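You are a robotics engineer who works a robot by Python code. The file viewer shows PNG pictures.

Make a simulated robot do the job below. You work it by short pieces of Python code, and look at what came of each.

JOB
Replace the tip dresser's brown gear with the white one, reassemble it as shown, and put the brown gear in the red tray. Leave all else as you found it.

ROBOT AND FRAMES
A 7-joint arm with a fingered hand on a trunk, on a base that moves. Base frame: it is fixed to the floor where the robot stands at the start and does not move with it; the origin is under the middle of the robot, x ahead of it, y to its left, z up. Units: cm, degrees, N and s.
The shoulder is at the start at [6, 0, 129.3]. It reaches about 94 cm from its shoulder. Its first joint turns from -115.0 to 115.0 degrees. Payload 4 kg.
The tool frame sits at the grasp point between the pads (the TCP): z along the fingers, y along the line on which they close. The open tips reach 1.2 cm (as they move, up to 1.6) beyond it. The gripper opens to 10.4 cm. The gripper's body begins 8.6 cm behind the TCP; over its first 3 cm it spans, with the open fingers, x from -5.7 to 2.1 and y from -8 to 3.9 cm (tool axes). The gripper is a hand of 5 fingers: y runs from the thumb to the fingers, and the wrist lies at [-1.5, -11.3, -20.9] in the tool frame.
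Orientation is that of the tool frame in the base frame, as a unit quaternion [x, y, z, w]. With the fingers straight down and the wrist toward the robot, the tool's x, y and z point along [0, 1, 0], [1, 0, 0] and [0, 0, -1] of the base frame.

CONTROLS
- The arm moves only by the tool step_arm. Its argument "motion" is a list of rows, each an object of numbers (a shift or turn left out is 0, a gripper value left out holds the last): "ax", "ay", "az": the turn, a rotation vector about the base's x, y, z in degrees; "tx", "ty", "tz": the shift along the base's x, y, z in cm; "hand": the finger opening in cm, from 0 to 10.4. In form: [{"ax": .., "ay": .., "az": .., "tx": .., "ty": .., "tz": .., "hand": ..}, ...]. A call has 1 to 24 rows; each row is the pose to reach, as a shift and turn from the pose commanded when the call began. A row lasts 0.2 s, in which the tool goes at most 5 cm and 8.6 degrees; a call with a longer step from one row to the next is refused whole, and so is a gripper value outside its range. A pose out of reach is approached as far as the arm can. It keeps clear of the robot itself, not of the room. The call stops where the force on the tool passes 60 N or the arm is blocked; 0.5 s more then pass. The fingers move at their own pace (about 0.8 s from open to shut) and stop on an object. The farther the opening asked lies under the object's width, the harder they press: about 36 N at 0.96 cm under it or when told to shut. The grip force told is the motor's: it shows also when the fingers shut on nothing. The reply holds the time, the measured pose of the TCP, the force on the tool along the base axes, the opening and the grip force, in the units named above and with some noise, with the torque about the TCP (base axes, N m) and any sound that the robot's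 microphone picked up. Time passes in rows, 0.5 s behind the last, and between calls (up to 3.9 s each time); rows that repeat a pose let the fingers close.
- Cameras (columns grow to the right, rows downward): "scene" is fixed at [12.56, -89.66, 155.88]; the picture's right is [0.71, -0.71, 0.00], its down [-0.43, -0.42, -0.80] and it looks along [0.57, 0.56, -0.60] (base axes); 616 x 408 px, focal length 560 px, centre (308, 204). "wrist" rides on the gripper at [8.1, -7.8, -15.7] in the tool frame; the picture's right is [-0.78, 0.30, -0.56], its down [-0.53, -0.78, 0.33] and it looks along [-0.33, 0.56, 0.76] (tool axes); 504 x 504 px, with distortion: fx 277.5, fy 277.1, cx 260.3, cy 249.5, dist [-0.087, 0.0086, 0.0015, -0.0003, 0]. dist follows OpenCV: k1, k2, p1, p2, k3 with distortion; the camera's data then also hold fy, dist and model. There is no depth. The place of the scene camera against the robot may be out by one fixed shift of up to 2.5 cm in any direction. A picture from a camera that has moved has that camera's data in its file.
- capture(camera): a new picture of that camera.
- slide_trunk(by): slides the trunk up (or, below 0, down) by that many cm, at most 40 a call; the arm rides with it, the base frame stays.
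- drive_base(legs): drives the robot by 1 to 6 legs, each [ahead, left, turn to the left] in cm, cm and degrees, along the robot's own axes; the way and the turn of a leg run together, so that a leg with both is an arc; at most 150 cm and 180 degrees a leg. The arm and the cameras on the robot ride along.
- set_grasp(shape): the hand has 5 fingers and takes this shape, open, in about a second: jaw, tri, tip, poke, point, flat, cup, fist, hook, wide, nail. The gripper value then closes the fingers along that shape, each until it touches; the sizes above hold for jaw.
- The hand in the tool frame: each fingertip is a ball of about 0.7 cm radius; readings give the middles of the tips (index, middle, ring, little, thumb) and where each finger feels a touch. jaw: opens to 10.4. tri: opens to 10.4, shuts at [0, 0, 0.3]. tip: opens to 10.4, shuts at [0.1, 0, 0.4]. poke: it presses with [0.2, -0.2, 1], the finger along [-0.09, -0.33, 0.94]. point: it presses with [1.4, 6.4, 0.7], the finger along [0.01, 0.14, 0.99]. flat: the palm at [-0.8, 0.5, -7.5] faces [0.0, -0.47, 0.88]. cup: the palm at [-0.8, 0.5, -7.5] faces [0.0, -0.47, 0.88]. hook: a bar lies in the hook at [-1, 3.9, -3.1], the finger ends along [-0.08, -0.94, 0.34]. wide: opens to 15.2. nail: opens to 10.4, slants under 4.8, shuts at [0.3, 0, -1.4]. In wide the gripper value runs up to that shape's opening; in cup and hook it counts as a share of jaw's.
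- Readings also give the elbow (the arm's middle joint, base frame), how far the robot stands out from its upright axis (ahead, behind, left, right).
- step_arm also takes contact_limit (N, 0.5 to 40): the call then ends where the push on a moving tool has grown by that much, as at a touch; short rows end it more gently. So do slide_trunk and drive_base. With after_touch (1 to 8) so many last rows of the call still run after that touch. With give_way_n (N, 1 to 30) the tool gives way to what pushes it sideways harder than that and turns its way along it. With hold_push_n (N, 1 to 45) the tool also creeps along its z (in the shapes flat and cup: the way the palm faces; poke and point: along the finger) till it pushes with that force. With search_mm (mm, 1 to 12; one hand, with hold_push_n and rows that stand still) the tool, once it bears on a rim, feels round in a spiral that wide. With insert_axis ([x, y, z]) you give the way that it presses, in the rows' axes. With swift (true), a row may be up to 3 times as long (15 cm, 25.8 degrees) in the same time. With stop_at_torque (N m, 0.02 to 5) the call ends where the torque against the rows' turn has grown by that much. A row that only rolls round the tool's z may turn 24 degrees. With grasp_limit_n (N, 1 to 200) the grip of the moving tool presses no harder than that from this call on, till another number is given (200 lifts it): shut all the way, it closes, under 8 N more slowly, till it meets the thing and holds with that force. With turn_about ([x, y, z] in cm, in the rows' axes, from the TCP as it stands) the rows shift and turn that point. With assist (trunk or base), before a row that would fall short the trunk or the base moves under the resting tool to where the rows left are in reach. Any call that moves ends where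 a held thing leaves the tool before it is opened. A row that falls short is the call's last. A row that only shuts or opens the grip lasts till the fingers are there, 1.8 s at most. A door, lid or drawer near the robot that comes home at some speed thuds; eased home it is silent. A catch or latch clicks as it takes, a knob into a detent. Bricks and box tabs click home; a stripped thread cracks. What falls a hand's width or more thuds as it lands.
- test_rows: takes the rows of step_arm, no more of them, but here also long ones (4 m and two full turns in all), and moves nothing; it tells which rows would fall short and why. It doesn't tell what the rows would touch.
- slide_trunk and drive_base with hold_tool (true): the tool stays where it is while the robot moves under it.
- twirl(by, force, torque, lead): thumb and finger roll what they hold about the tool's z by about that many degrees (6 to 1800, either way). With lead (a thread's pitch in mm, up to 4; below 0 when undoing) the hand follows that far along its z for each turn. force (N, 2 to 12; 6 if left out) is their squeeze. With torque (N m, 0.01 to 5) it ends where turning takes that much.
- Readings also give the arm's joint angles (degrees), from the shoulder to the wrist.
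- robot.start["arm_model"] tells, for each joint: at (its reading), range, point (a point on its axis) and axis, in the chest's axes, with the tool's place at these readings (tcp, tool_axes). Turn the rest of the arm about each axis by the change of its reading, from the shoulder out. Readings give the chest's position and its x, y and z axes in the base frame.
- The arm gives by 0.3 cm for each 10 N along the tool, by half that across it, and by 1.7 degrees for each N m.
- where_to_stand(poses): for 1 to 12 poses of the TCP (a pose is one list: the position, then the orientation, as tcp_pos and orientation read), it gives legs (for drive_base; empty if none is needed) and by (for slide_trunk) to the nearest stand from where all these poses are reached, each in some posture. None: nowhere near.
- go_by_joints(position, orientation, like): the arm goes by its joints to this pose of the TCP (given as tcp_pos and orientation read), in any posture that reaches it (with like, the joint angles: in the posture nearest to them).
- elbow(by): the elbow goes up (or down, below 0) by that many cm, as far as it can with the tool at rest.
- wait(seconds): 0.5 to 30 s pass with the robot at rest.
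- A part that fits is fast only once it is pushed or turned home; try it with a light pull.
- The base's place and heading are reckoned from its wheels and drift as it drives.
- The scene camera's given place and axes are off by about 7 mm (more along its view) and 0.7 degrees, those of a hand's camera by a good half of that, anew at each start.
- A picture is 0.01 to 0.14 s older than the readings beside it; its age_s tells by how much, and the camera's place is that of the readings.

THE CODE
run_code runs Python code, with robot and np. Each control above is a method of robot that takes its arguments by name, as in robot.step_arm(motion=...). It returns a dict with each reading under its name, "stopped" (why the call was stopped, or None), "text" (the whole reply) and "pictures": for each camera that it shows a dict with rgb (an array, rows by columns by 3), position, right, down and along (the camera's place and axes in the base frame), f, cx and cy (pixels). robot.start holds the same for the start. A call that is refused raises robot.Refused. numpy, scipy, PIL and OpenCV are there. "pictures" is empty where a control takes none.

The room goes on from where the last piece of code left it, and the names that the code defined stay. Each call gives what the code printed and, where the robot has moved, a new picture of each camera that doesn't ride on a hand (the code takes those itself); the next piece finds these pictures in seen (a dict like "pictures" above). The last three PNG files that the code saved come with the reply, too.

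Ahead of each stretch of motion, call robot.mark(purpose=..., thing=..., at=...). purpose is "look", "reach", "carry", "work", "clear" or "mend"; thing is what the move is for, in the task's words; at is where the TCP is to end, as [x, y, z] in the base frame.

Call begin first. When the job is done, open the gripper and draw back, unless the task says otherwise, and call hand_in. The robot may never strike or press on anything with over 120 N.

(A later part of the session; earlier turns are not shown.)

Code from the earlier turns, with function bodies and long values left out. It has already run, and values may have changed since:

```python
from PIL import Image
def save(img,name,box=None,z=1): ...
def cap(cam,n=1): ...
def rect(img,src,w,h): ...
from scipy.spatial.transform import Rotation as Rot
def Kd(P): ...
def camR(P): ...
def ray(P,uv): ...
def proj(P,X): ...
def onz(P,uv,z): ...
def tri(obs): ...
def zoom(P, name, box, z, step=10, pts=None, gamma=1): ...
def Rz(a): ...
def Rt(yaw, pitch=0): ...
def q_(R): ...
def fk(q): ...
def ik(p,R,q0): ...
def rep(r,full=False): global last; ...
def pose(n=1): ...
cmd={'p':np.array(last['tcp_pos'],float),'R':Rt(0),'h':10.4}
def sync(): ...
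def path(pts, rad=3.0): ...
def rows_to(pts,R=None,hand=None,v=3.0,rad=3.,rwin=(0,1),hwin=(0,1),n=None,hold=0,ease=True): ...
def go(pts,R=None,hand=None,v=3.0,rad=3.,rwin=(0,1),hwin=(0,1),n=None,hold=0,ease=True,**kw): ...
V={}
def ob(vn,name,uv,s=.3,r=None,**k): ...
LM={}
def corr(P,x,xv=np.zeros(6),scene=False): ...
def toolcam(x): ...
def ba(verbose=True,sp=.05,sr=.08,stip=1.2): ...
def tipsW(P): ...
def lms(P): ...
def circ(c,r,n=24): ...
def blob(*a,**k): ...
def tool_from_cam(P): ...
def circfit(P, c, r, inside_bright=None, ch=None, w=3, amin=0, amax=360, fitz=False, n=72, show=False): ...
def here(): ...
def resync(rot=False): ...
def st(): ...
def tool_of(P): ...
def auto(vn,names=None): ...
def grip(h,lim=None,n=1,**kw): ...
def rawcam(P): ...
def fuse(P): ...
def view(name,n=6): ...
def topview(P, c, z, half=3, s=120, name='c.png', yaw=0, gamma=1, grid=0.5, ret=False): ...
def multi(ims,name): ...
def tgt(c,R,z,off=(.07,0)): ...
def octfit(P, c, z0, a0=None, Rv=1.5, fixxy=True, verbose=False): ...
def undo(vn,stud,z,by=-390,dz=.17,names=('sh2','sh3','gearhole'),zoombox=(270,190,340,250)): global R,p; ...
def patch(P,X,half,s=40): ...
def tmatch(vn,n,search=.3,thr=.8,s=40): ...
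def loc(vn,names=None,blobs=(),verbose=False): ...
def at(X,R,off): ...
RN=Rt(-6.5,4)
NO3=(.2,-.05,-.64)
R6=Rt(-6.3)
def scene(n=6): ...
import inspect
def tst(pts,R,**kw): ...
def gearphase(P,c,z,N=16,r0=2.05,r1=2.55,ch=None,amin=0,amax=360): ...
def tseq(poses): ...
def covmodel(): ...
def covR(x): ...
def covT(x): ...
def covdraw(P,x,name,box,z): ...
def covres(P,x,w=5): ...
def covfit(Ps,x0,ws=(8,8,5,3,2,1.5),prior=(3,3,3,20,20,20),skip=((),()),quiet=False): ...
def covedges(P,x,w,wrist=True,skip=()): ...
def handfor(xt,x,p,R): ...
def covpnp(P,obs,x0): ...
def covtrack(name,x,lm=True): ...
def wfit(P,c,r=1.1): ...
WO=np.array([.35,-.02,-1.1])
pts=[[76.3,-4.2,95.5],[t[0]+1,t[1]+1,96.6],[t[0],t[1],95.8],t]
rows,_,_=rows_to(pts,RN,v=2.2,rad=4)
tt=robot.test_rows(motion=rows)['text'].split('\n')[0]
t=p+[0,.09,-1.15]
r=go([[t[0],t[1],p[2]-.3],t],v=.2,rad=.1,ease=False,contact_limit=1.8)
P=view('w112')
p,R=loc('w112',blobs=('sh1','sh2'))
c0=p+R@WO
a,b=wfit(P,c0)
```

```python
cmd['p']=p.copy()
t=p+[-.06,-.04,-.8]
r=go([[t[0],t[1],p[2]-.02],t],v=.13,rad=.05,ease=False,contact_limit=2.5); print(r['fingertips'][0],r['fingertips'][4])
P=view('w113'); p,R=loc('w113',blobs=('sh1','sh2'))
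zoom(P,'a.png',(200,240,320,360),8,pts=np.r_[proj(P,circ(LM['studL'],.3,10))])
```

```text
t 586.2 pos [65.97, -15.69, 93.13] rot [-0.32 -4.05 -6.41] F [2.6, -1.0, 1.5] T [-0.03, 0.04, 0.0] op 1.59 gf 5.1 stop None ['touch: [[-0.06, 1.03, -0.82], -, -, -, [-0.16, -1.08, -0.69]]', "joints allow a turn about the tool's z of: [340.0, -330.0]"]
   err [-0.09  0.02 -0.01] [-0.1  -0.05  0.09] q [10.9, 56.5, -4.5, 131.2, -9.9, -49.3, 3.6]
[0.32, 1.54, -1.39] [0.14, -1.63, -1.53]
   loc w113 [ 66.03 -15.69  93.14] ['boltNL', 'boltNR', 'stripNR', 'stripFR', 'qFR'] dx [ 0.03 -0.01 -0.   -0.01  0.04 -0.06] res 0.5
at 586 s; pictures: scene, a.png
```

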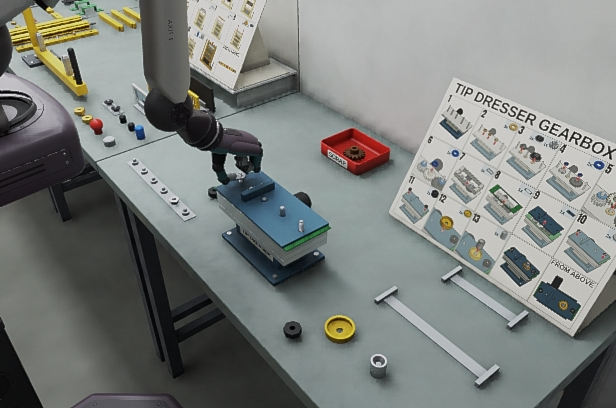

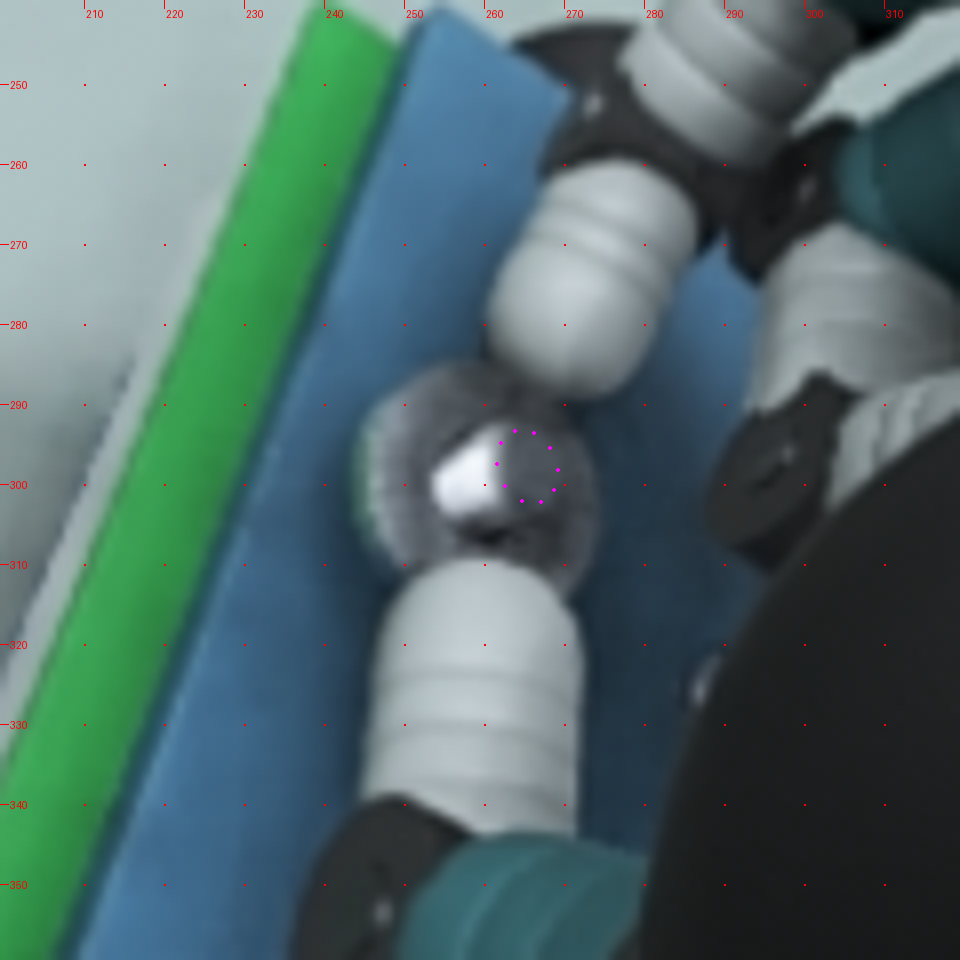

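```python
cmd['p']=p.copy()
t=p+[.09,-.03,0]; t[2]=92.1
r=go([[t[0],t[1],p[2]-.15],t],v=.25,rad=.05,ease=False,contact_limit=3); print(r['fingertips'][0],r['fingertips'][4])
robot.mark(purpose='clear',thing='steel washer',at=[float(v) for v in r['tcp_pos']])
r=grip(2.8)
P=view('w114'); p,R=loc('w114',blobs=('sh1','sh2'))
zoom(P,'a.png',(200,240,320,360),8,pts=np.r_[proj(P,circ([65.99,-15.35,92.98],1.1,20))])
```

```text
t 587.7 pos [66.0, -15.71, 92.07] rot [-0.32 -4.05 -6.24] F [-0.3, 0.5, 1.8] T [-0.02, 0.01, -0.01] op 1.5 gf 5.0 stop None ['touch: [[-0.01, 1.03, -0.79], -, -, -, [0.05, -1.11, -0.7]]', "joints allow a turn about the tool's z of: [340.0, -330.0]"]
   err [-0.12  0.01 -0.03] [-0.11 -0.05  0.25] q [11.0, 58.6, -4.5, 130.0, -9.7, -50.2, 3.5]
[0.33, 1.51, -1.28] [0.14, -1.63, -1.53]
t 589.2 pos [66.01, -15.75, 92.04] rot [-0.24 -3.97 -6.41] F [0.1, -1.2, 5.0] T [0.01, 0.07, -0.01] op 3.08 gf 0.0 stop None ['mean force: [0.37, 0.07, 2.3]', 'touch: [-, -, -, -, [-0.2, -2.56, -0.84]]', "joints allow a turn about the tool's z of: [340.0, -330.0]"]
   tips [[0.18, 2.08, -1.3], [0.06, -2.35, -1.6]]
   loc w114 [ 66.12 -15.74  92.07] ['boltNL', 'boltNR', 'stripNR', 'stripFR', 'qFR'] dx [ 0.07 -0.01 -0.    0.01  0.05 -0.09] res 1.1
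at 589 s; pictures: scene, a.png
```

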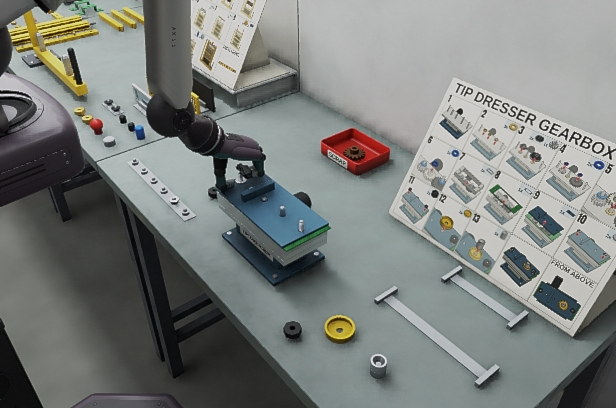

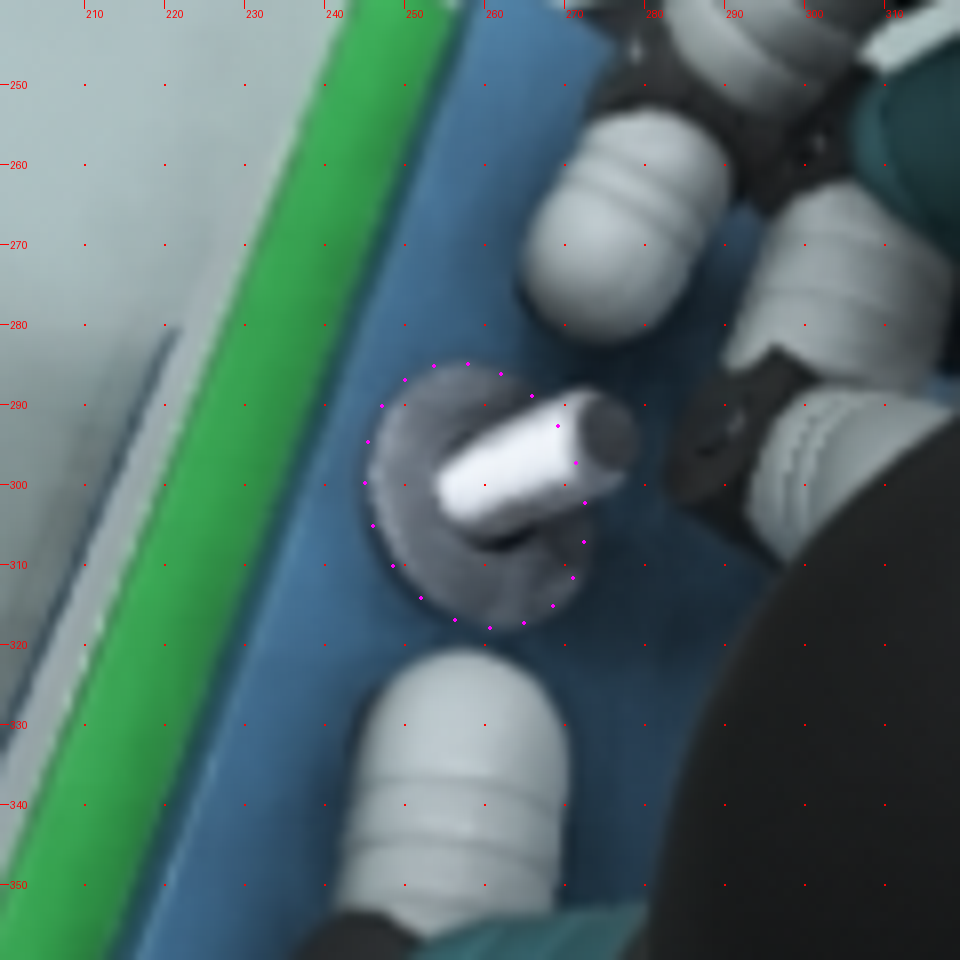

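```python
cmd['p']=p.copy()
robot.mark(purpose='clear',thing='steel washer',at=[64.5,-11,98.5])
r=go([[p[0],p[1],96.3],[64.5,-11,98.5]],R6,v=2.2,rad=2,rwin=(.3,1))
t=tgt([59.71,.84],R6,85.4,(.03,0))
robot.mark(purpose='reach',thing='second steel washer',at=[float(t[0]),float(t[1]),83.45])
rep(robot.set_grasp(shape='tip'))
pts=[[60.5,-1,96],[t[0],t[1],89],t]
rows,_,_=rows_to(pts,R6,v=2.8,rad=4); tt=robot.test_rows(motion=rows)['text'].split('\n')[0]; print(len(rows),tt)
if tt.startswith('every'):
    r=go(pts,R6,v=2.8,rad=4,hand=2.8,hwin=(0,1)); print(r['fingertips'][0],r['fingertips'][4])
    P=view('w115'); p,R=loc('w115'); a,b=wfit(P,[59.71,.83,83.22])
    zoom(P,'a.png',(200,240,320,360),8,pts=np.r_[proj(P,circ(a,1.1,16))])
```

```text
t 590.9 pos [64.38, -10.83, 98.52] rot [ 0.16 -0.32 -6.32] F [0.1, -0.7, 0.6] T [0.0, -0.04, 0.01] op 2.81 gf 0.1 stop None ["joints allow a turn about the tool's z of: [340.0, -340.0]"]
   err [-0.12  0.17  0.02] [ 0.14 -0.33 -0.02] q [2.3, 42.4, -2.8, 137.7, -0.7, -37.5, 3.4]
t 591.8 pos [64.41, -10.83, 98.47] rot [ 0.16 -0.32 -6.32] F [1.0, 0.1, 0.0] T [-0.01, 0.0, -0.01] op 10.24 gf 0.0 stop None []
11 every row is in reach
t 595.4 pos [59.62, 0.72, 85.48] rot [-0.08 -0.08 -6.32] F [-0.7, 0.0, 0.3] T [0.02, 0.03, 0.02] op 2.93 gf 0.0 stop None ["joints allow a turn about the tool's z of: [310.0, -360.0]"]
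   err [-0.09 -0.09  0.08] [-0.09 -0.08 -0.02] q [-20.7, 72.7, 4.7, 128.1, 24.3, -57.9, 7.2]
[0.03, 2.09, 0.42] [-0.06, -2.26, 0.31]
   loc w115 [59.68  0.82 85.44] ['qNR', 'qFR'] dx [-0.    0.06 -0.01 -0.03 -0.01 -0.05] res 0.5
   washer (array([59.56,  0.78, 83.22]), 1.236, 0.013, 65) (array([59.74,  0.73, 83.22]), 0.398, 0.01, 30)
at 595 s; pictures: scene, a.png
```

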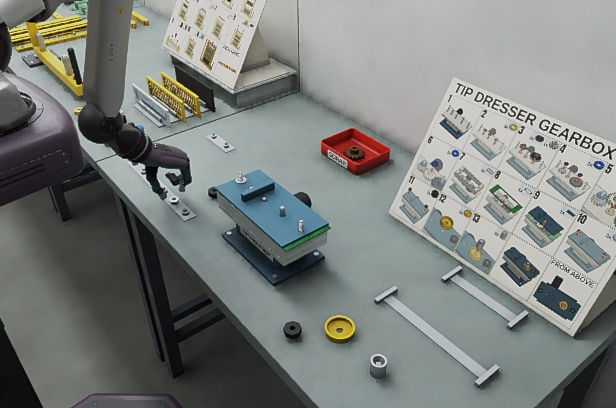

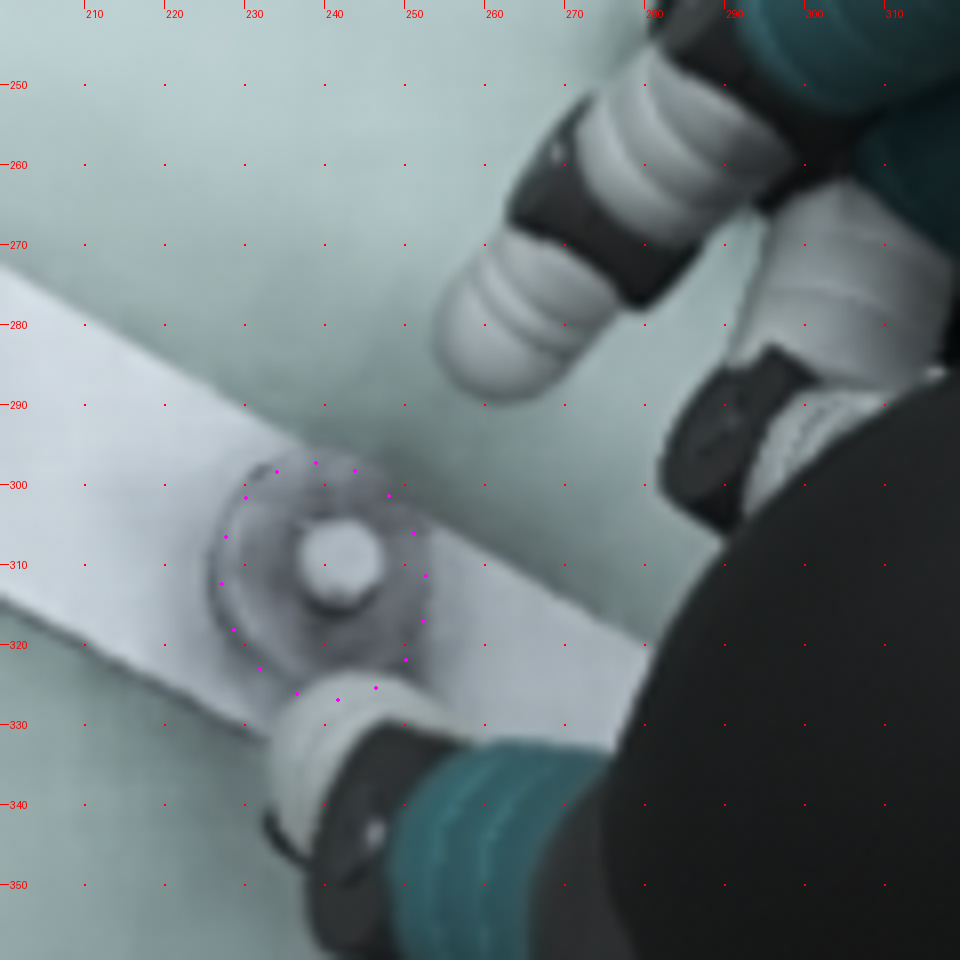

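```python
c=onz(P,np.array([240.4,310.7]),83.22); print(c,onz(P,np.array([242.3,309.3]),83.54))
cmd['p']=p.copy(); t=tgt(c,R6,83.45,(.02,-.03))
r=go([[t[0],t[1],84.6],t],v=.55,rad=.4,contact_limit=2.5); print(r['fingertips'][0],r['fingertips'][4])
P=view('w116'); p,R=loc('w116'); print(R.T@(c-p))
zoom(P,'a.png',(200,240,320,360),8,pts=np.r_[proj(P,circ(c,1.1,16))])
```

```text
[59.65  0.8  83.22] [59.69  0.84 83.54]
t 597.0 pos [59.62, 0.76, 83.4] rot [-0.08 -0.08 -6.32] F [0.8, 0.1, 1.2] T [0.02, 0.03, 0.03] op 2.93 gf 0.1 stop None ["joints allow a turn about the tool's z of: [310.0, -360.0]"]
   err [-0.06 -0.02 -0.05] [-0.09 -0.08 -0.02] q [-20.7, 76.5, 4.5, 125.5, 23.7, -59.0, 7.7]
[0.03, 2.09, 0.42] [-0.06, -2.26, 0.31]
   loc w116 [59.66  0.79 83.44] ['qNR', 'qFR'] dx [ 0.01  0.06  0.02 -0.03  0.02 -0.05] res 0.5
[ 0.01 -0.01  0.22]
at 597 s; pictures: scene, a.png
```

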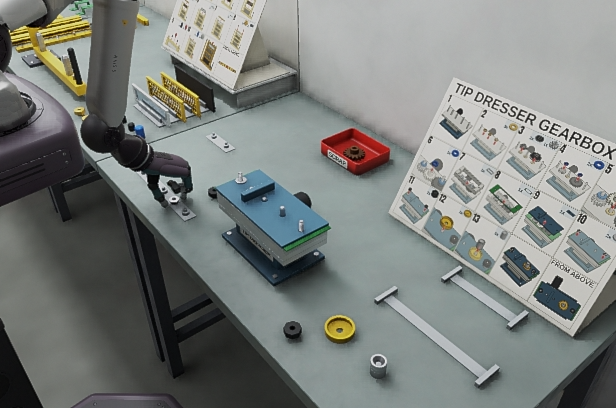

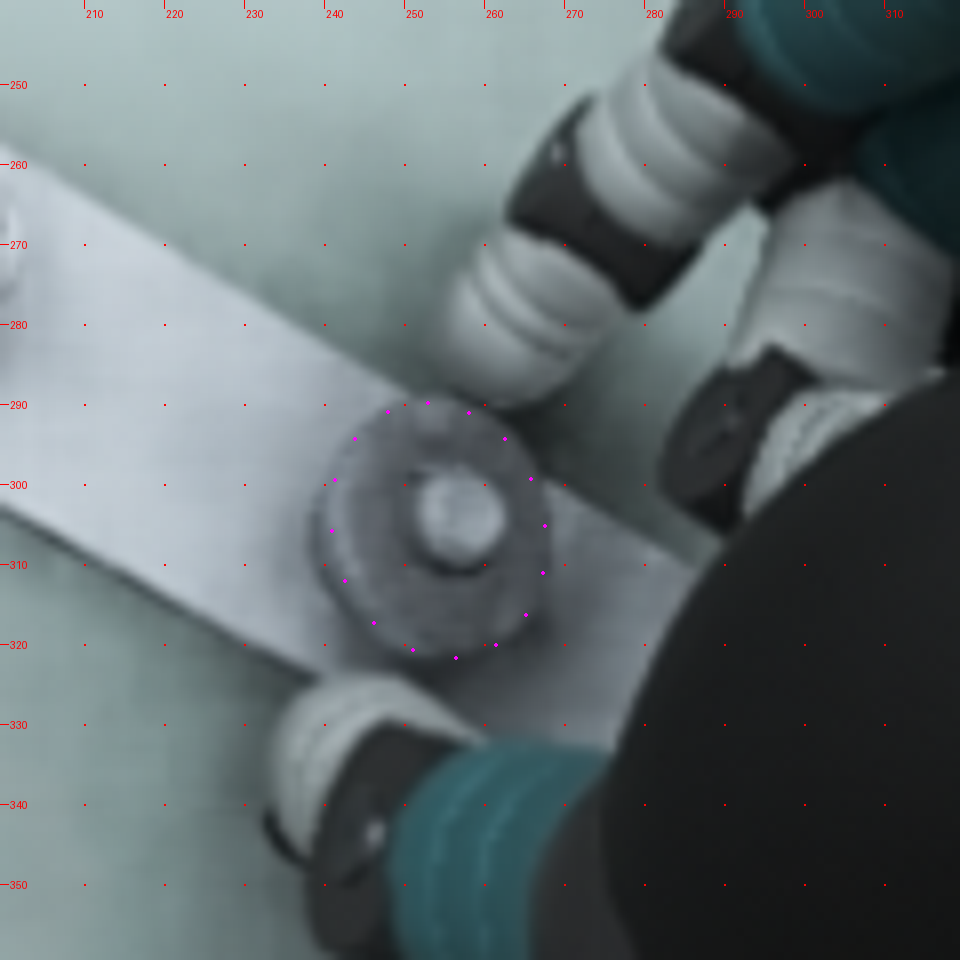

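```python
cmd['p']=p.copy()
r=grip(1.2,4)
robot.mark(purpose='carry',thing='second steel washer',at=[63.9,-34.5,94.0])
if r['opening']>1.45 and r['gripper_force']>2:
    r=go([p+[0,0,.3],p+[0,0,1.6]],v=.45,ease=False); print(r['fingertips'][0],r['fingertips'][4])
P=view('w117'); p,R=loc('w117'); c0=p+R@np.array([.03,0,.22])
zoom(P,'a.png',(200,240,320,360),8,pts=np.r_[proj(P,circ(c0,1.1,16))])
```

```text
t 598.5 pos [59.64, 0.78, 83.39] rot [-0.08 -0.08 -6.32] F [0.2, -0.4, 0.5] T [0.01, -0.06, -0.01] op 1.58 gf 4.1 stop None ['mean force: [0.1, 0.07, 0.03]', 'touch: [[0.03, 1.09, 0.41], -, -, -, [0.23, -1.16, 0.28]]', "joints allow a turn about the tool's z of: [310.0, -360.0]"]
   tips [[0.11, 1.47, 0.4], [0.07, -1.66, 0.29]]
t 600.0 pos [59.64, 0.72, 84.99] rot [-0.08 -0.08 -6.32] F [0.3, 0.2, -0.5] T [0.02, 0.02, 0.02] op 1.57 gf 4.2 stop None ['touch: [[-0.05, 1.01, 0.43], -, -, -, [0.21, -1.04, 0.26]]', "joints allow a turn about the tool's z of: [310.0, -360.0]"]
   err [-0.02 -0.07 -0.05] [-0.09 -0.08 -0.02] q [-20.7, 73.5, 4.7, 127.7, 24.2, -58.2, 7.4]
[0.11, 1.47, 0.4] [0.07, -1.66, 0.29]
   loc w117 [59.62  0.82 85.  ] ['qNR', 'qFR'] dx [ 0.02  0.05  0.03 -0.02  0.04 -0.04] res 0.4
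at 600 s; pictures: scene, a.png
```

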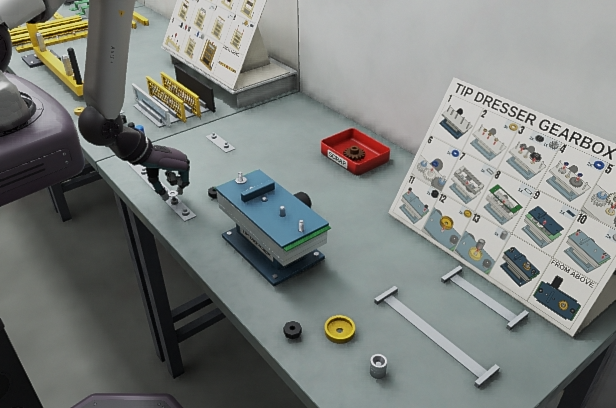

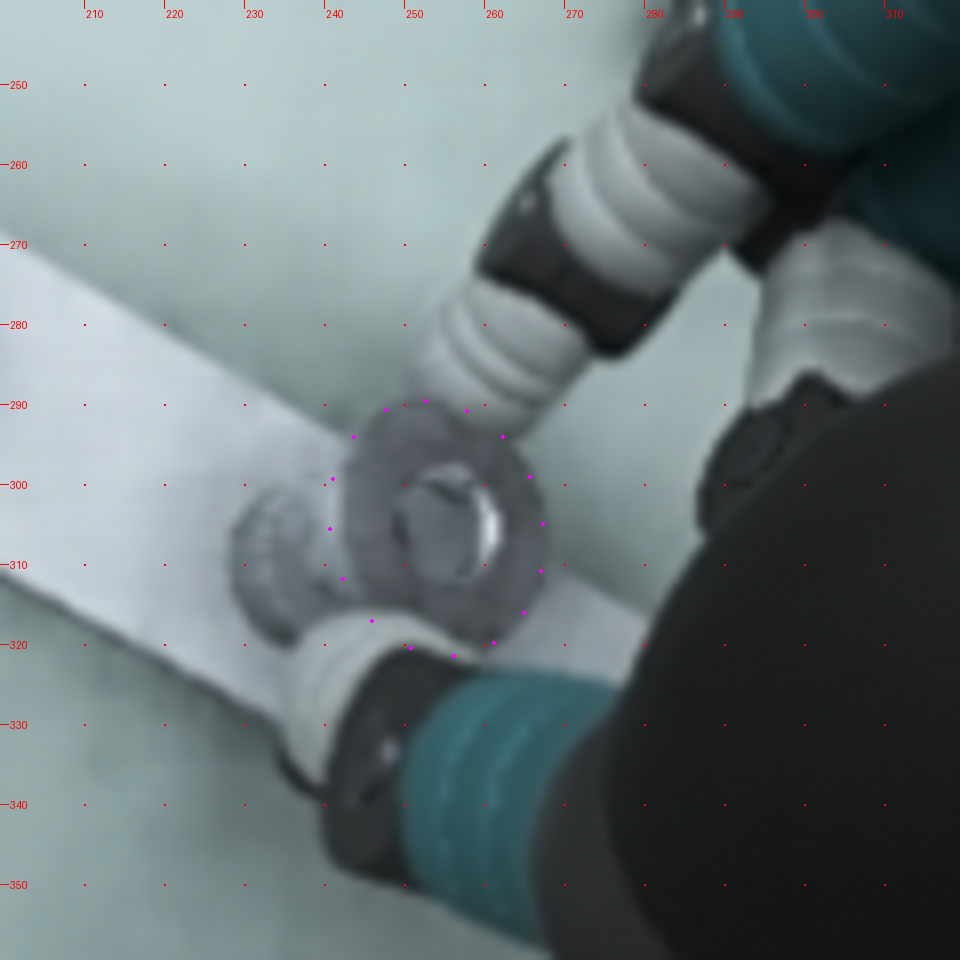

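```python
cmd['p']=p.copy(); WO=np.array([.04,0,.22])
t=at([63.88,-34.44,95.65],R6,WO); print(t)
pts=[[60,-2,97.6],[t[0],t[1]+1,97.8],[t[0],t[1],96.8],t]
rows,_,_=rows_to(pts,R6,v=2.8,rad=6); tt=robot.test_rows(motion=rows)['text'].split('\n')[0]; print(len(rows),tt)
r=go(pts,R6,v=2.8,rad=6); print(r['fingertips'][0],r['fingertips'][4])
P=view('w118'); p,R=loc('w118',blobs=('sh1','sh2','sh3','studL')); c0=p+R@WO; a,b=wfit(P,c0); print(R.T@(a-p))
zoom(P,'a.png',(200,240,320,360),8,pts=np.r_[proj(P,circ(c0,1.1,16)),proj(P,circ(LM['studR'],.3,10))])
S=scene(); zoom(S,'b.png',(260,180,340,260),12,step=0)
```

```text
[ 63.88 -34.48  95.87]
22 every row is in reach
t 605.7 pos [63.9, -34.45, 95.85] rot [ 0.08 -0.08 -6.32] F [-0.2, -0.8, 0.3] T [0.02, -0.03, 0.01] op 1.58 gf 4.5 stop None ['touch: [[-0.07, 1.07, 0.41], -, -, -, [0.18, -1.06, 0.27]]', "joints allow a turn about the tool's z of: [250.0, -310.0]"]
   err [ 0.02  0.03 -0.02] [ 0.08 -0.09 -0.02] q [42.5, 50.2, -6.2, 117.5, -57.7, -32.6, 22.0]
[0.11, 1.47, 0.4] [0.07, -1.66, 0.29]
   loc w118 [ 63.9  -34.49  95.9 ] ['sh3', 'sh1', 'sh2'] dx [ 0.   -0.03  0.02  0.01  0.01  0.02] res 0.4
   washer (array([ 63.93, -34.48,  95.68]), 1.116, 0.016, 67) (array([ 63.94, -34.43,  95.68]), 0.446, 0.009, 69)
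[0.01 0.02 0.22]
at 606 s; pictures: scene, a.png, b.png
```

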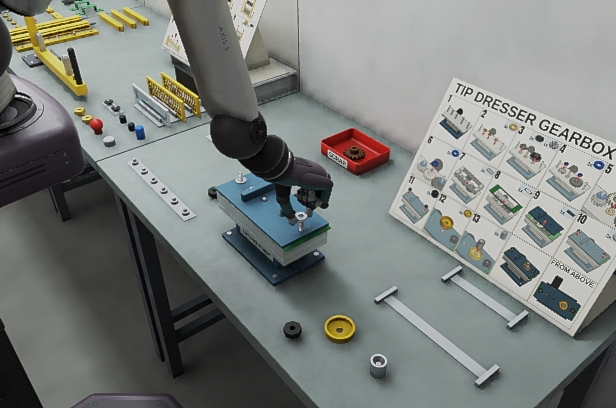

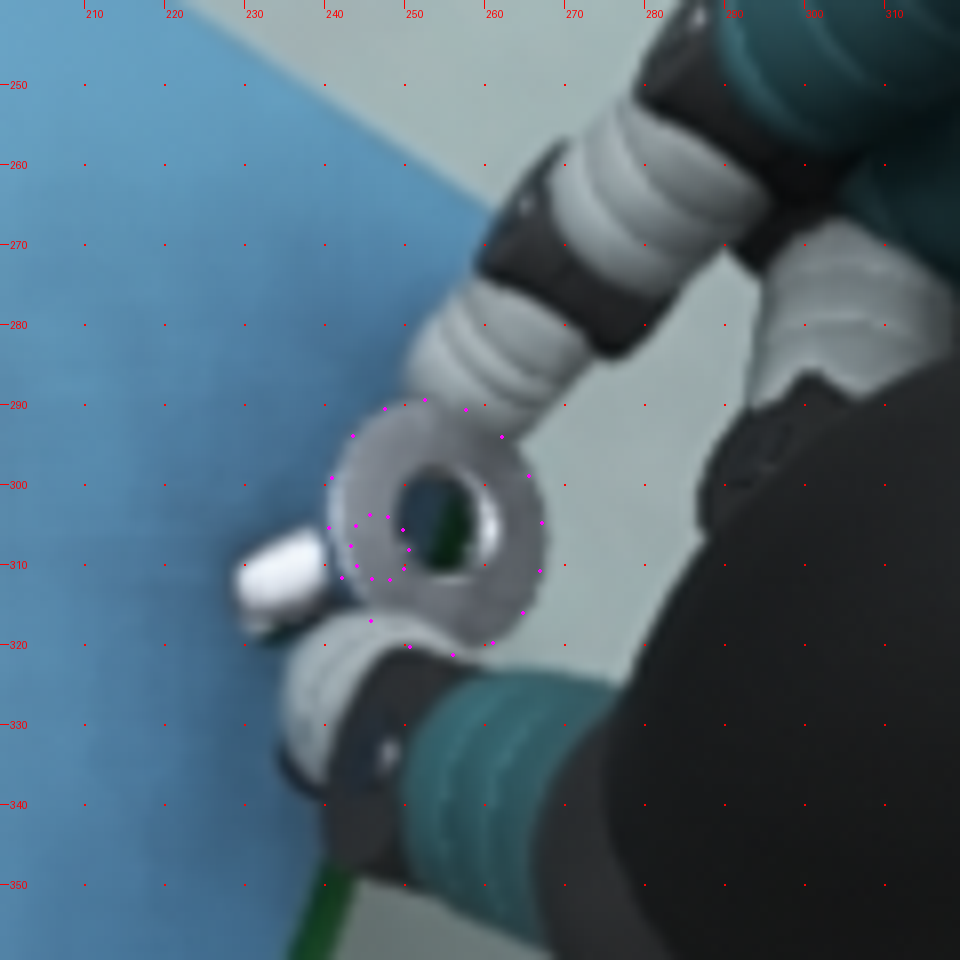

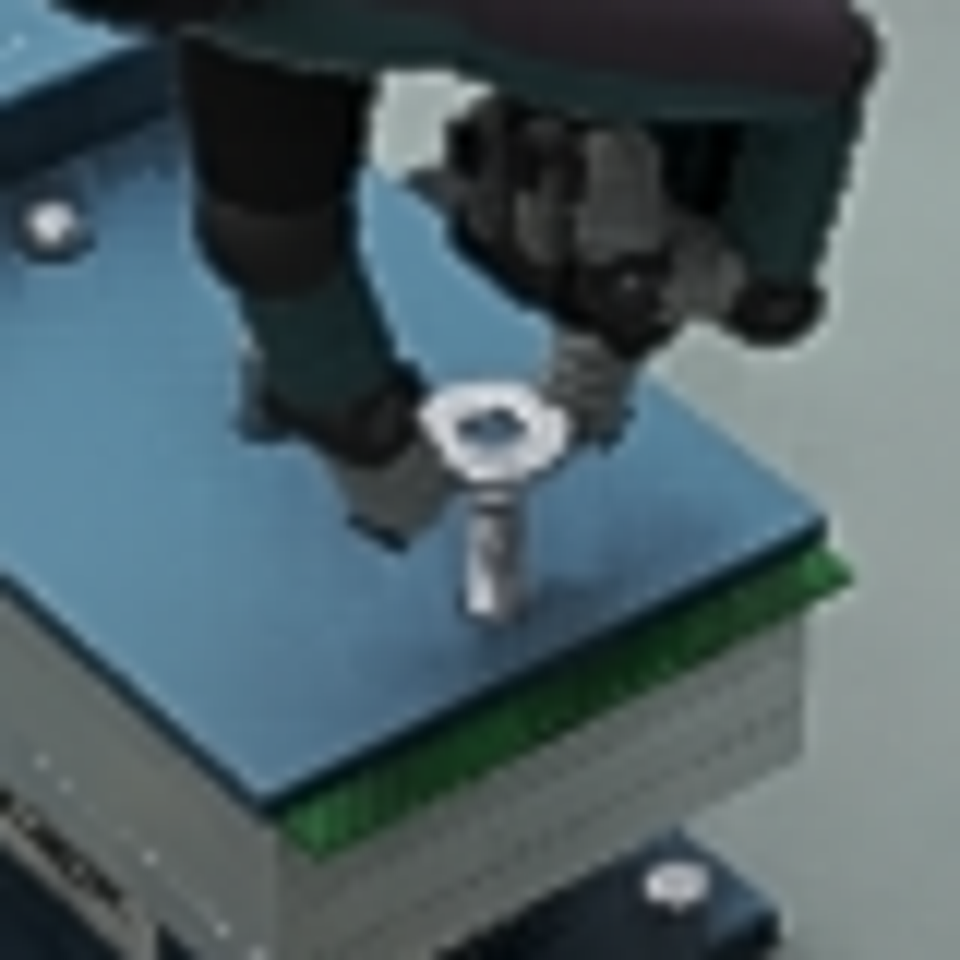

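```python
cmd['p']=p.copy()
t=p+[-.04,.03,0]; t[2]=94.1
r=go([[t[0],t[1],95.6],t],v=.2,rad=.1,ease=False,contact_limit=2.2); print(r['fingertips'][0],r['fingertips'][4])
P=view('w119'); p,R=loc('w119',blobs=('sh1','sh2','sh3','studL'))
zoom(P,'a.png',(200,240,320,360),8,pts=np.r_[proj(P,circ(LM['studR'],.3,10))])
```

```text
t 608.0 pos [63.94, -34.39, 94.65] rot [ 0.08 -0.08 -6.32] F [-0.1, -1.1, -0.4] T [-0.01, 0.04, -0.01] op 1.13 gf 4.2 stop stopped in row 9: the held thing left the tool; the commanded pose is now the measured one ['touch: [[-0.04, 0.36, 0.3], -, -, -, [-0.12, -0.34, 0.15]]', "joints allow a turn about the tool's z of: [250.0, -310.0]", 'heard: thud', 'stopped in row 9: the held thing left the tool; the commanded pose is now the measured one']
   err [0.08 0.07 0.55] [ 0.08 -0.09 -0.02] q [42.0, 52.6, -6.6, 116.7, -55.5, -33.7, 20.0]
[0.18, 0.91, 0.21] [0.12, -1.09, 0.24]
   loc w119 [ 63.89 -34.45  94.61] ['sh3', 'sh1', 'sh2'] dx [-0.06 -0.01  0.01 -0.01 -0.02  0.01] res 0.4
at 608 s; pictures: scene, a.png
```

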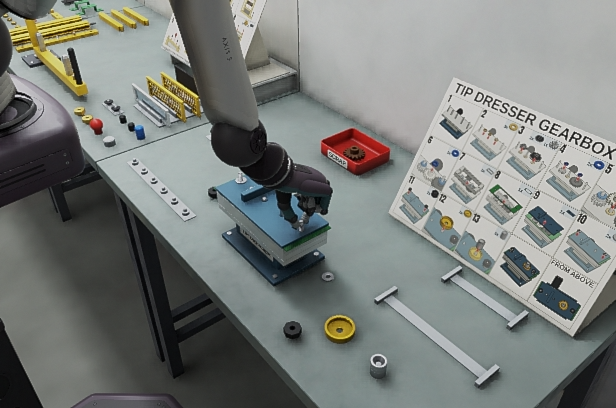

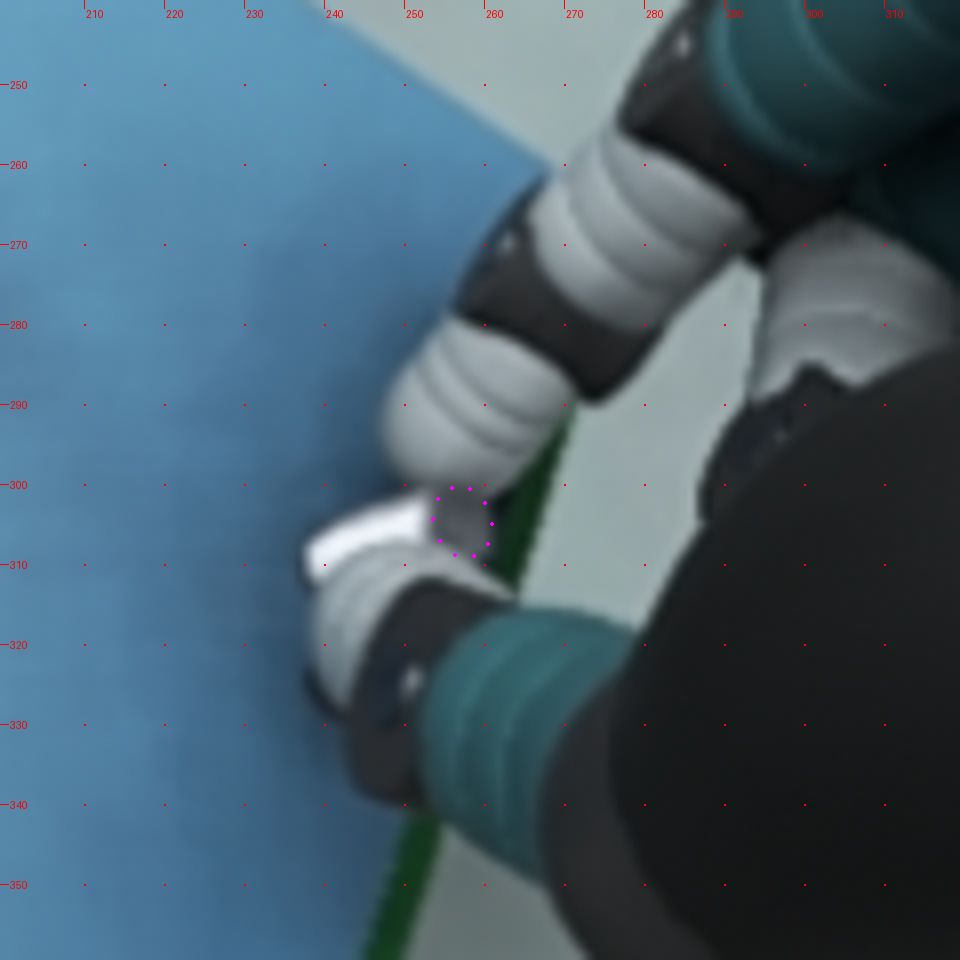

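```python
S=scene(); zoom(S,'b.png',(270,230,380,340),9)
c=onz(S,np.array([327.5,276.]),82.45); print(c)
P=V['w119']; Image.fromarray(P['rgb']).resize((1008,1008),Image.BICUBIC).save('a.png'); print(proj(P,c))
topview(S,c,82.45,half=12,s=40,name='c.png',grid=1)
```

```text
[ 66.67 -38.4   82.45]
[[231.4  314.25]]
at 608 s; pictures: b.png, a.png, c.png
```

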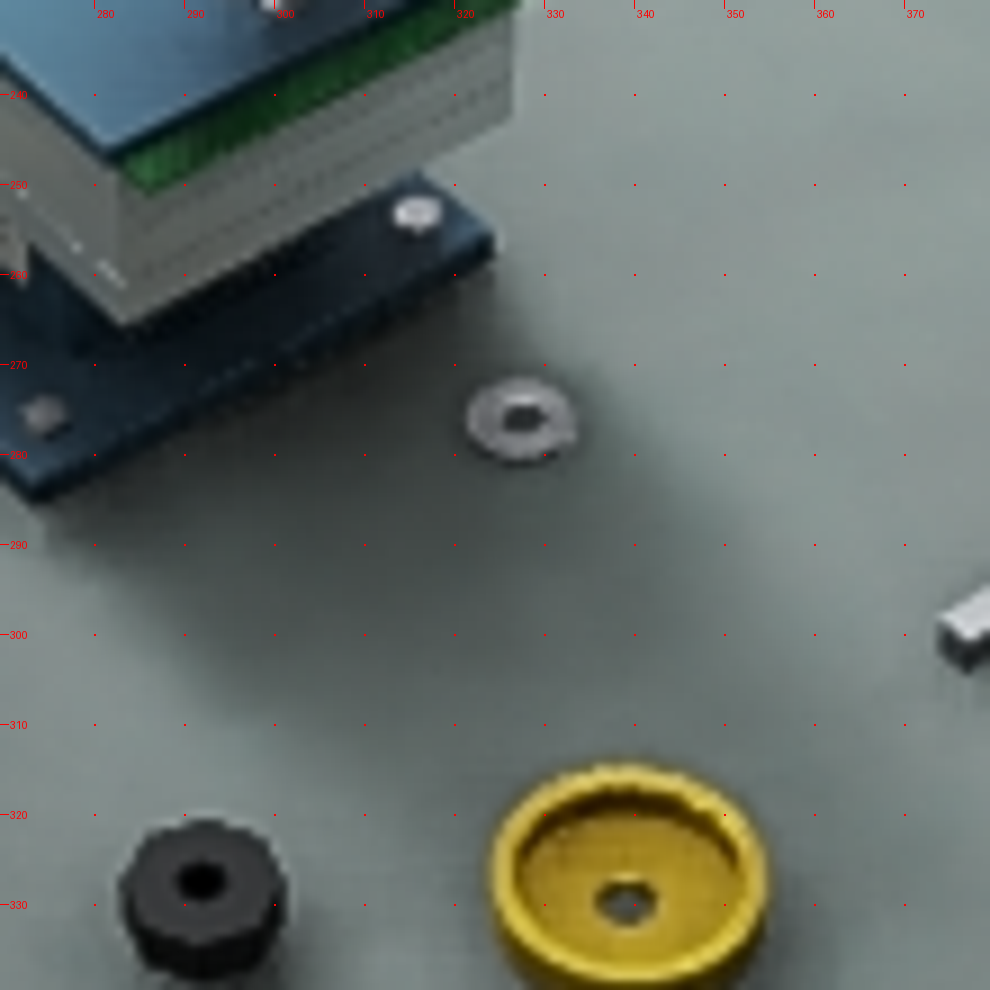

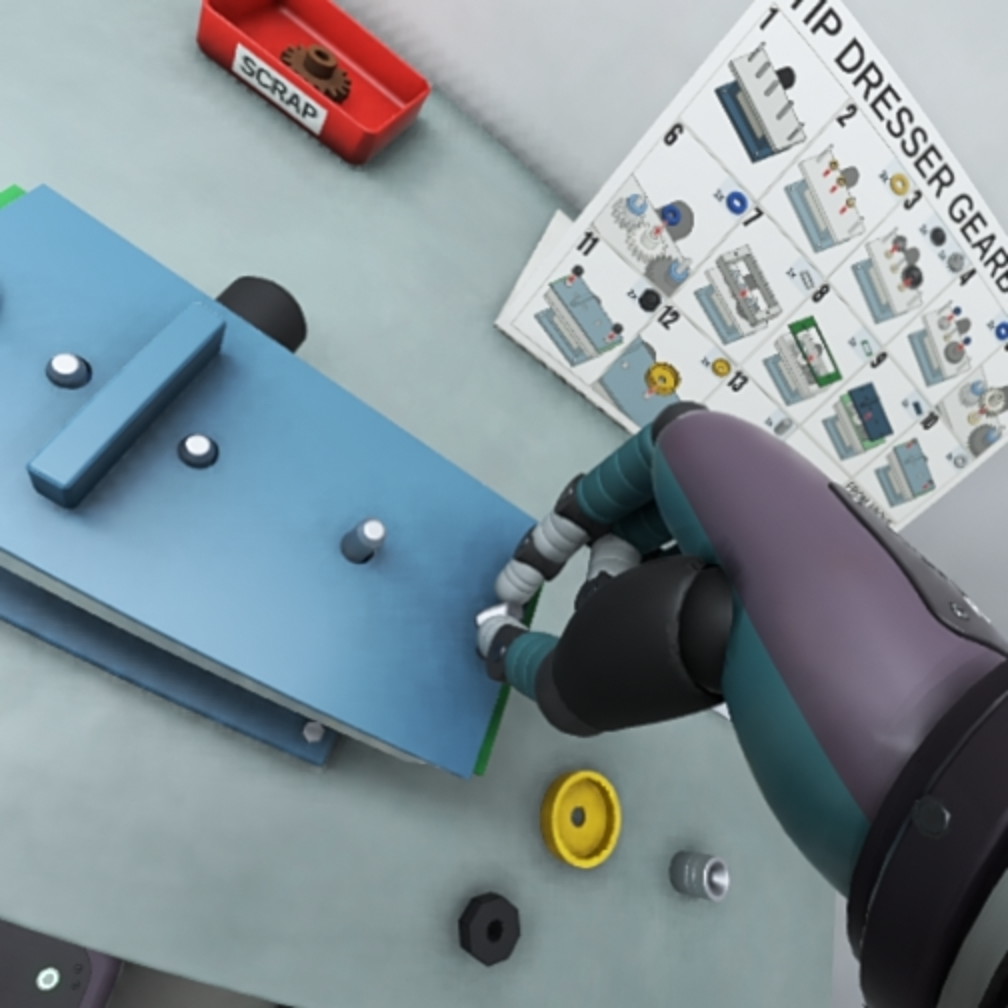

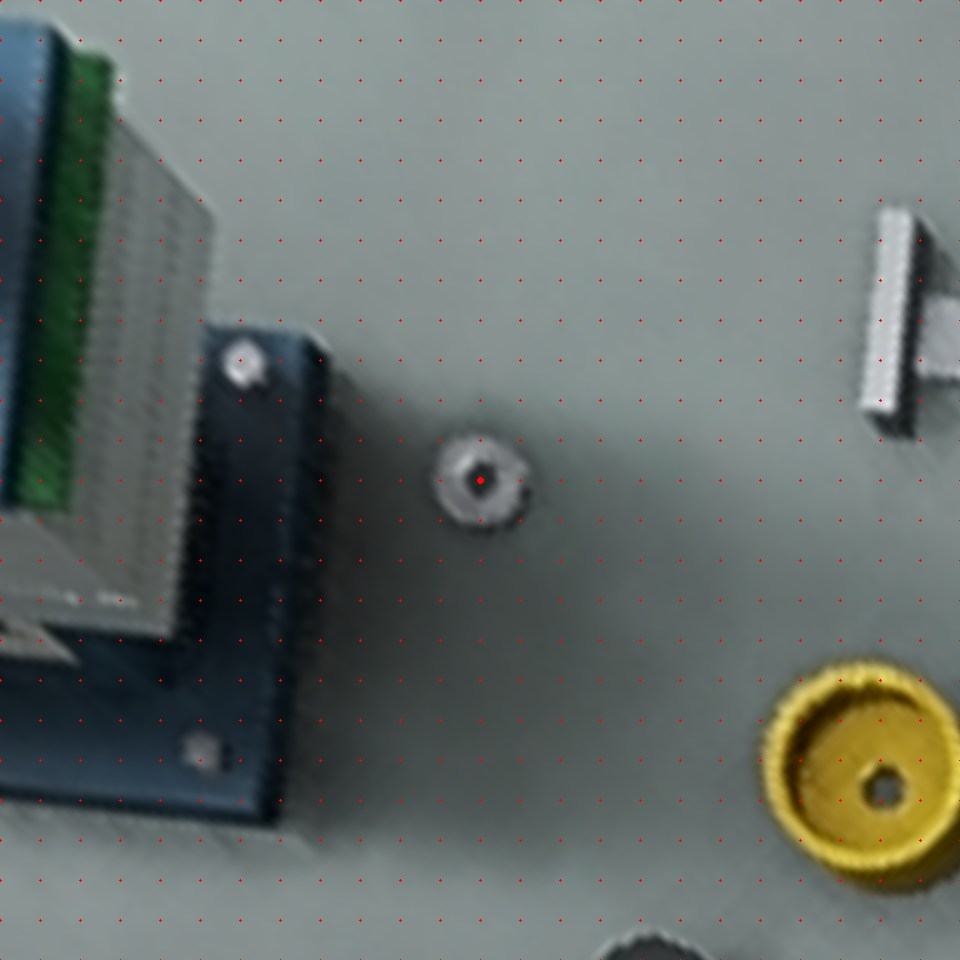

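```python
p,R=tool_of(V['w119']); cmd['p']=p.copy(); cmd['R']=R.copy()
WC=np.array([66.67,-38.4,82.45])
RN2=Rot.from_rotvec(Rz(-6.3)@np.array([10.,0,0]),degrees=True).as_matrix()@RN
up=-RN2[:,2]; upv=np.array([0,0,1.])+np.tan(np.radians(10))*Rz(-6.3)@np.array([0,-1.,0])
t=at(WC+upv*2.6,RN2,NO3); print(t,upv)
robot.mark(purpose='mend',thing='second steel washer',at=[float(t[0]),float(t[1]+.45),81.6])
r=go([p+[0,0,.2],p+[0,0,2.4],[66.3,-42.5,97.8]],RN2,v=2,rad=1.5,rwin=(.3,1),hand=2.5,hwin=(0,1))
rep(robot.set_grasp(shape='nail'))
pts=[t+upv*9+[0,-.8,0],t+upv*3,t]
rows,_,_=rows_to(pts,RN2,v=1.8,rad=3); tt=robot.test_rows(motion=rows)['text'].split('\n')[0]; print(len(rows),tt)
P=view('w120'); p,R=loc('w120',blobs=('sh2','sh3','studR')); cmd['p']=p.copy()
Image.fromarray(P['rgb']).resize((1008,1008),Image.BICUBIC).save('a.png')
```

```text
[ 66.7  -38.95  84.39] [-0.02 -0.18  1.  ]
t 610.5 pos [66.27, -42.6, 97.85] rot [ 9.91 -4.55 -6.74] F [-0.5, 0.4, -0.1] T [-0.02, -0.02, 0.02] op 2.69 gf 0.2 stop None ["joints allow a turn about the tool's z of: [240.0, -300.0]"]
   err [-0.03 -0.1   0.05] [ 0.14 -0.05  0.09] q [53.6, 54.5, -4.8, 99.7, -91.5, -39.6, 55.4]
t 611.4 pos [66.27, -42.59, 97.84] rot [ 9.83 -4.47 -6.9 ] F [-0.6, -0.2, -0.3] T [-0.01, 0.0, 0.0] op 10.17 gf 0.1 stop None []
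11 every row is in reach
   loc w120 [ 66.25 -42.53  97.78] ['sh3', 'studR'] dx [-0.06  0.04 -0.04 -0.01 -0.04 -0.01] res 0.8
at 611 s; pictures: scene, a.png
```

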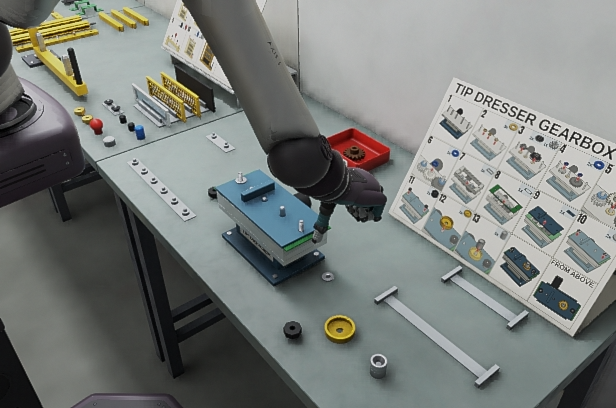

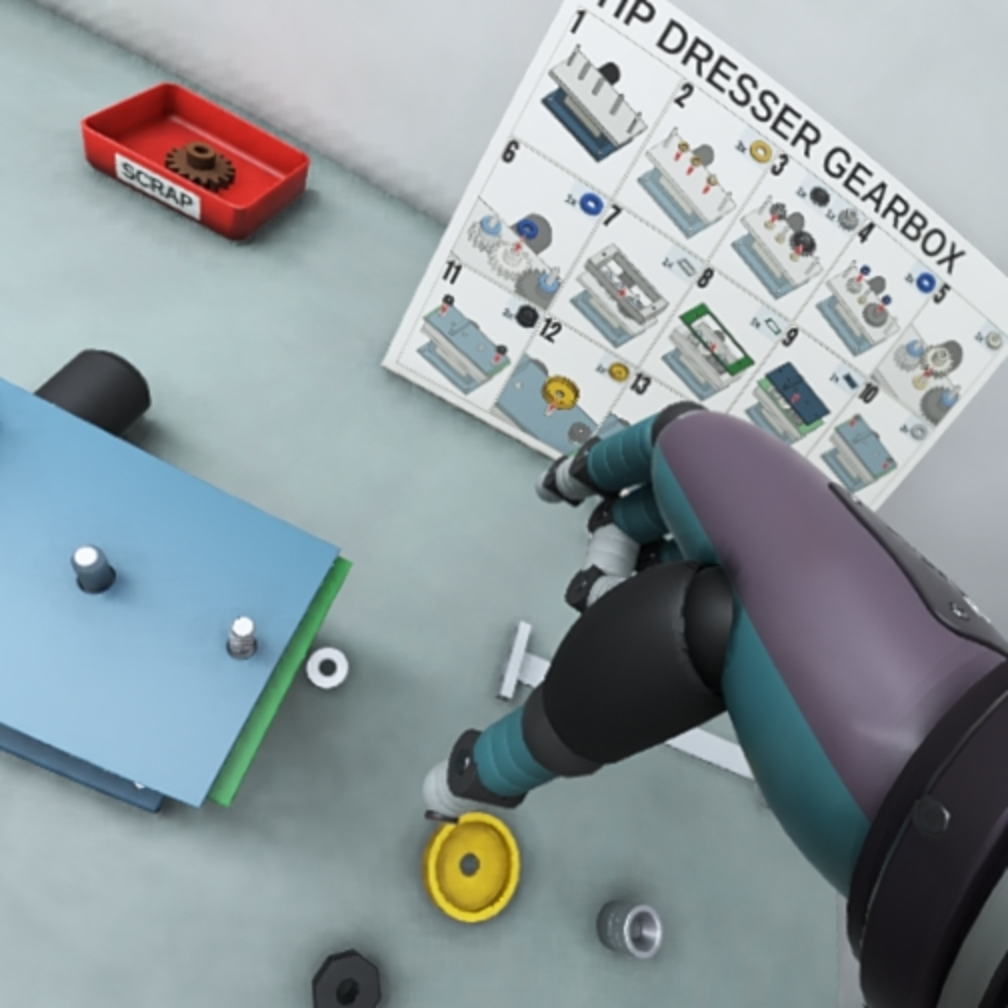

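```python
P=V['w120']; S=scene()
o=circfit(P,[66.67,-38.4,82.45],1.1,True,w=3); o2=circfit(P,o[0],.48,False,w=1.5); print(o,o2)
os_=circfit(S,[66.67,-38.4,82.45],1.1,True,w=1.5); print(os_)
print(tri([P,S],[proj(P,o[0])[0],proj(S,os_[0])[0]]) if True else '')
for nm,uv in (('gasFR',(175.5,281.2)),('gasNR',(116,402.5))): print(nm,onz(P,np.array(uv),92.15))
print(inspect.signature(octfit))
# check of the scene camera against the wrist camera on the cup
print(circfit(P,[59,-48.6,83.3],2.5,True,ch=[1,1,-2],w=4),circfit(S,[59,-48.6,83.3],2.5,True,ch=[1,1,-2],w=2,amin=-45,amax=135))
zoom(P,'a.png',(100,260,220,410),7,pts=proj(P,circ(o[0],1.1,16)))
```

```text
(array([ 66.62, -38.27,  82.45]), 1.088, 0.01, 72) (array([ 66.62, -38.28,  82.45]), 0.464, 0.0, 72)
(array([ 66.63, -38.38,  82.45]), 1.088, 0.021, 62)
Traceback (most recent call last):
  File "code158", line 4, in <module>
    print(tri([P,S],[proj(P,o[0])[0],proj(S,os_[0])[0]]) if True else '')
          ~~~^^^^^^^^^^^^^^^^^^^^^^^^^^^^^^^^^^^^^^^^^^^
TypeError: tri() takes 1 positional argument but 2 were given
at 611 s; pictures: none, as the robot has not moved
```

```python
for nm,uv in (('gasFR',(175.5,281.2)),('gasNR',(116,402.5))): print(nm,onz(P,np.array(uv),92.15))
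print(circfit(P,[59,-48.6,83.3],2.5,True,ch=[1,1,-2],w=4),circfit(S,[59,-48.6,83.3],2.5,True,ch=[1,1,-2],w=2,amin=-45,amax=135))
WC=np.array([66.62,-38.31,82.45])
t=at(WC+upv*2.0,RN2,NO3)
# clearance of the hand's flat side (tool x = 2.4) to the gasket edge, at the final pose
tf=at(WC-[0,0,.3],RN2,NO3)
for g in ([68.54,-37.16,92.15],[63.6,-36.62,92.15],[58.74,-36.09,92.15],[68.5,-37.1,92.0]): print((RN2.T@(np.array(g)-tf)))
print('camera',tf+RN2@np.array([8.1,-7.8,-15.7]),'wrist',tf+RN2@np.array([-1.5,-11.3,-20.9]))
```

```text
gasFR [ 68.49 -37.15  92.15]
gasNR [ 58.87 -36.23  92.15]
(array([ 58.85, -48.46,  83.3 ]), 2.506, 0.007, 63) (array([ 58.98, -48.51,  83.3 ]), 2.49, 0.001, 72)
[  3.28   2.39 -10.11]
[  3.25  -2.57 -10.45]
[  3.23  -7.45 -10.8 ]
[ 3.3   2.33 -9.95]
camera [ 58.5  -32.09  97.79] wrist [ 53.51 -41.9  100.99]
at 611 s; pictures: none, as the robot has not moved
```

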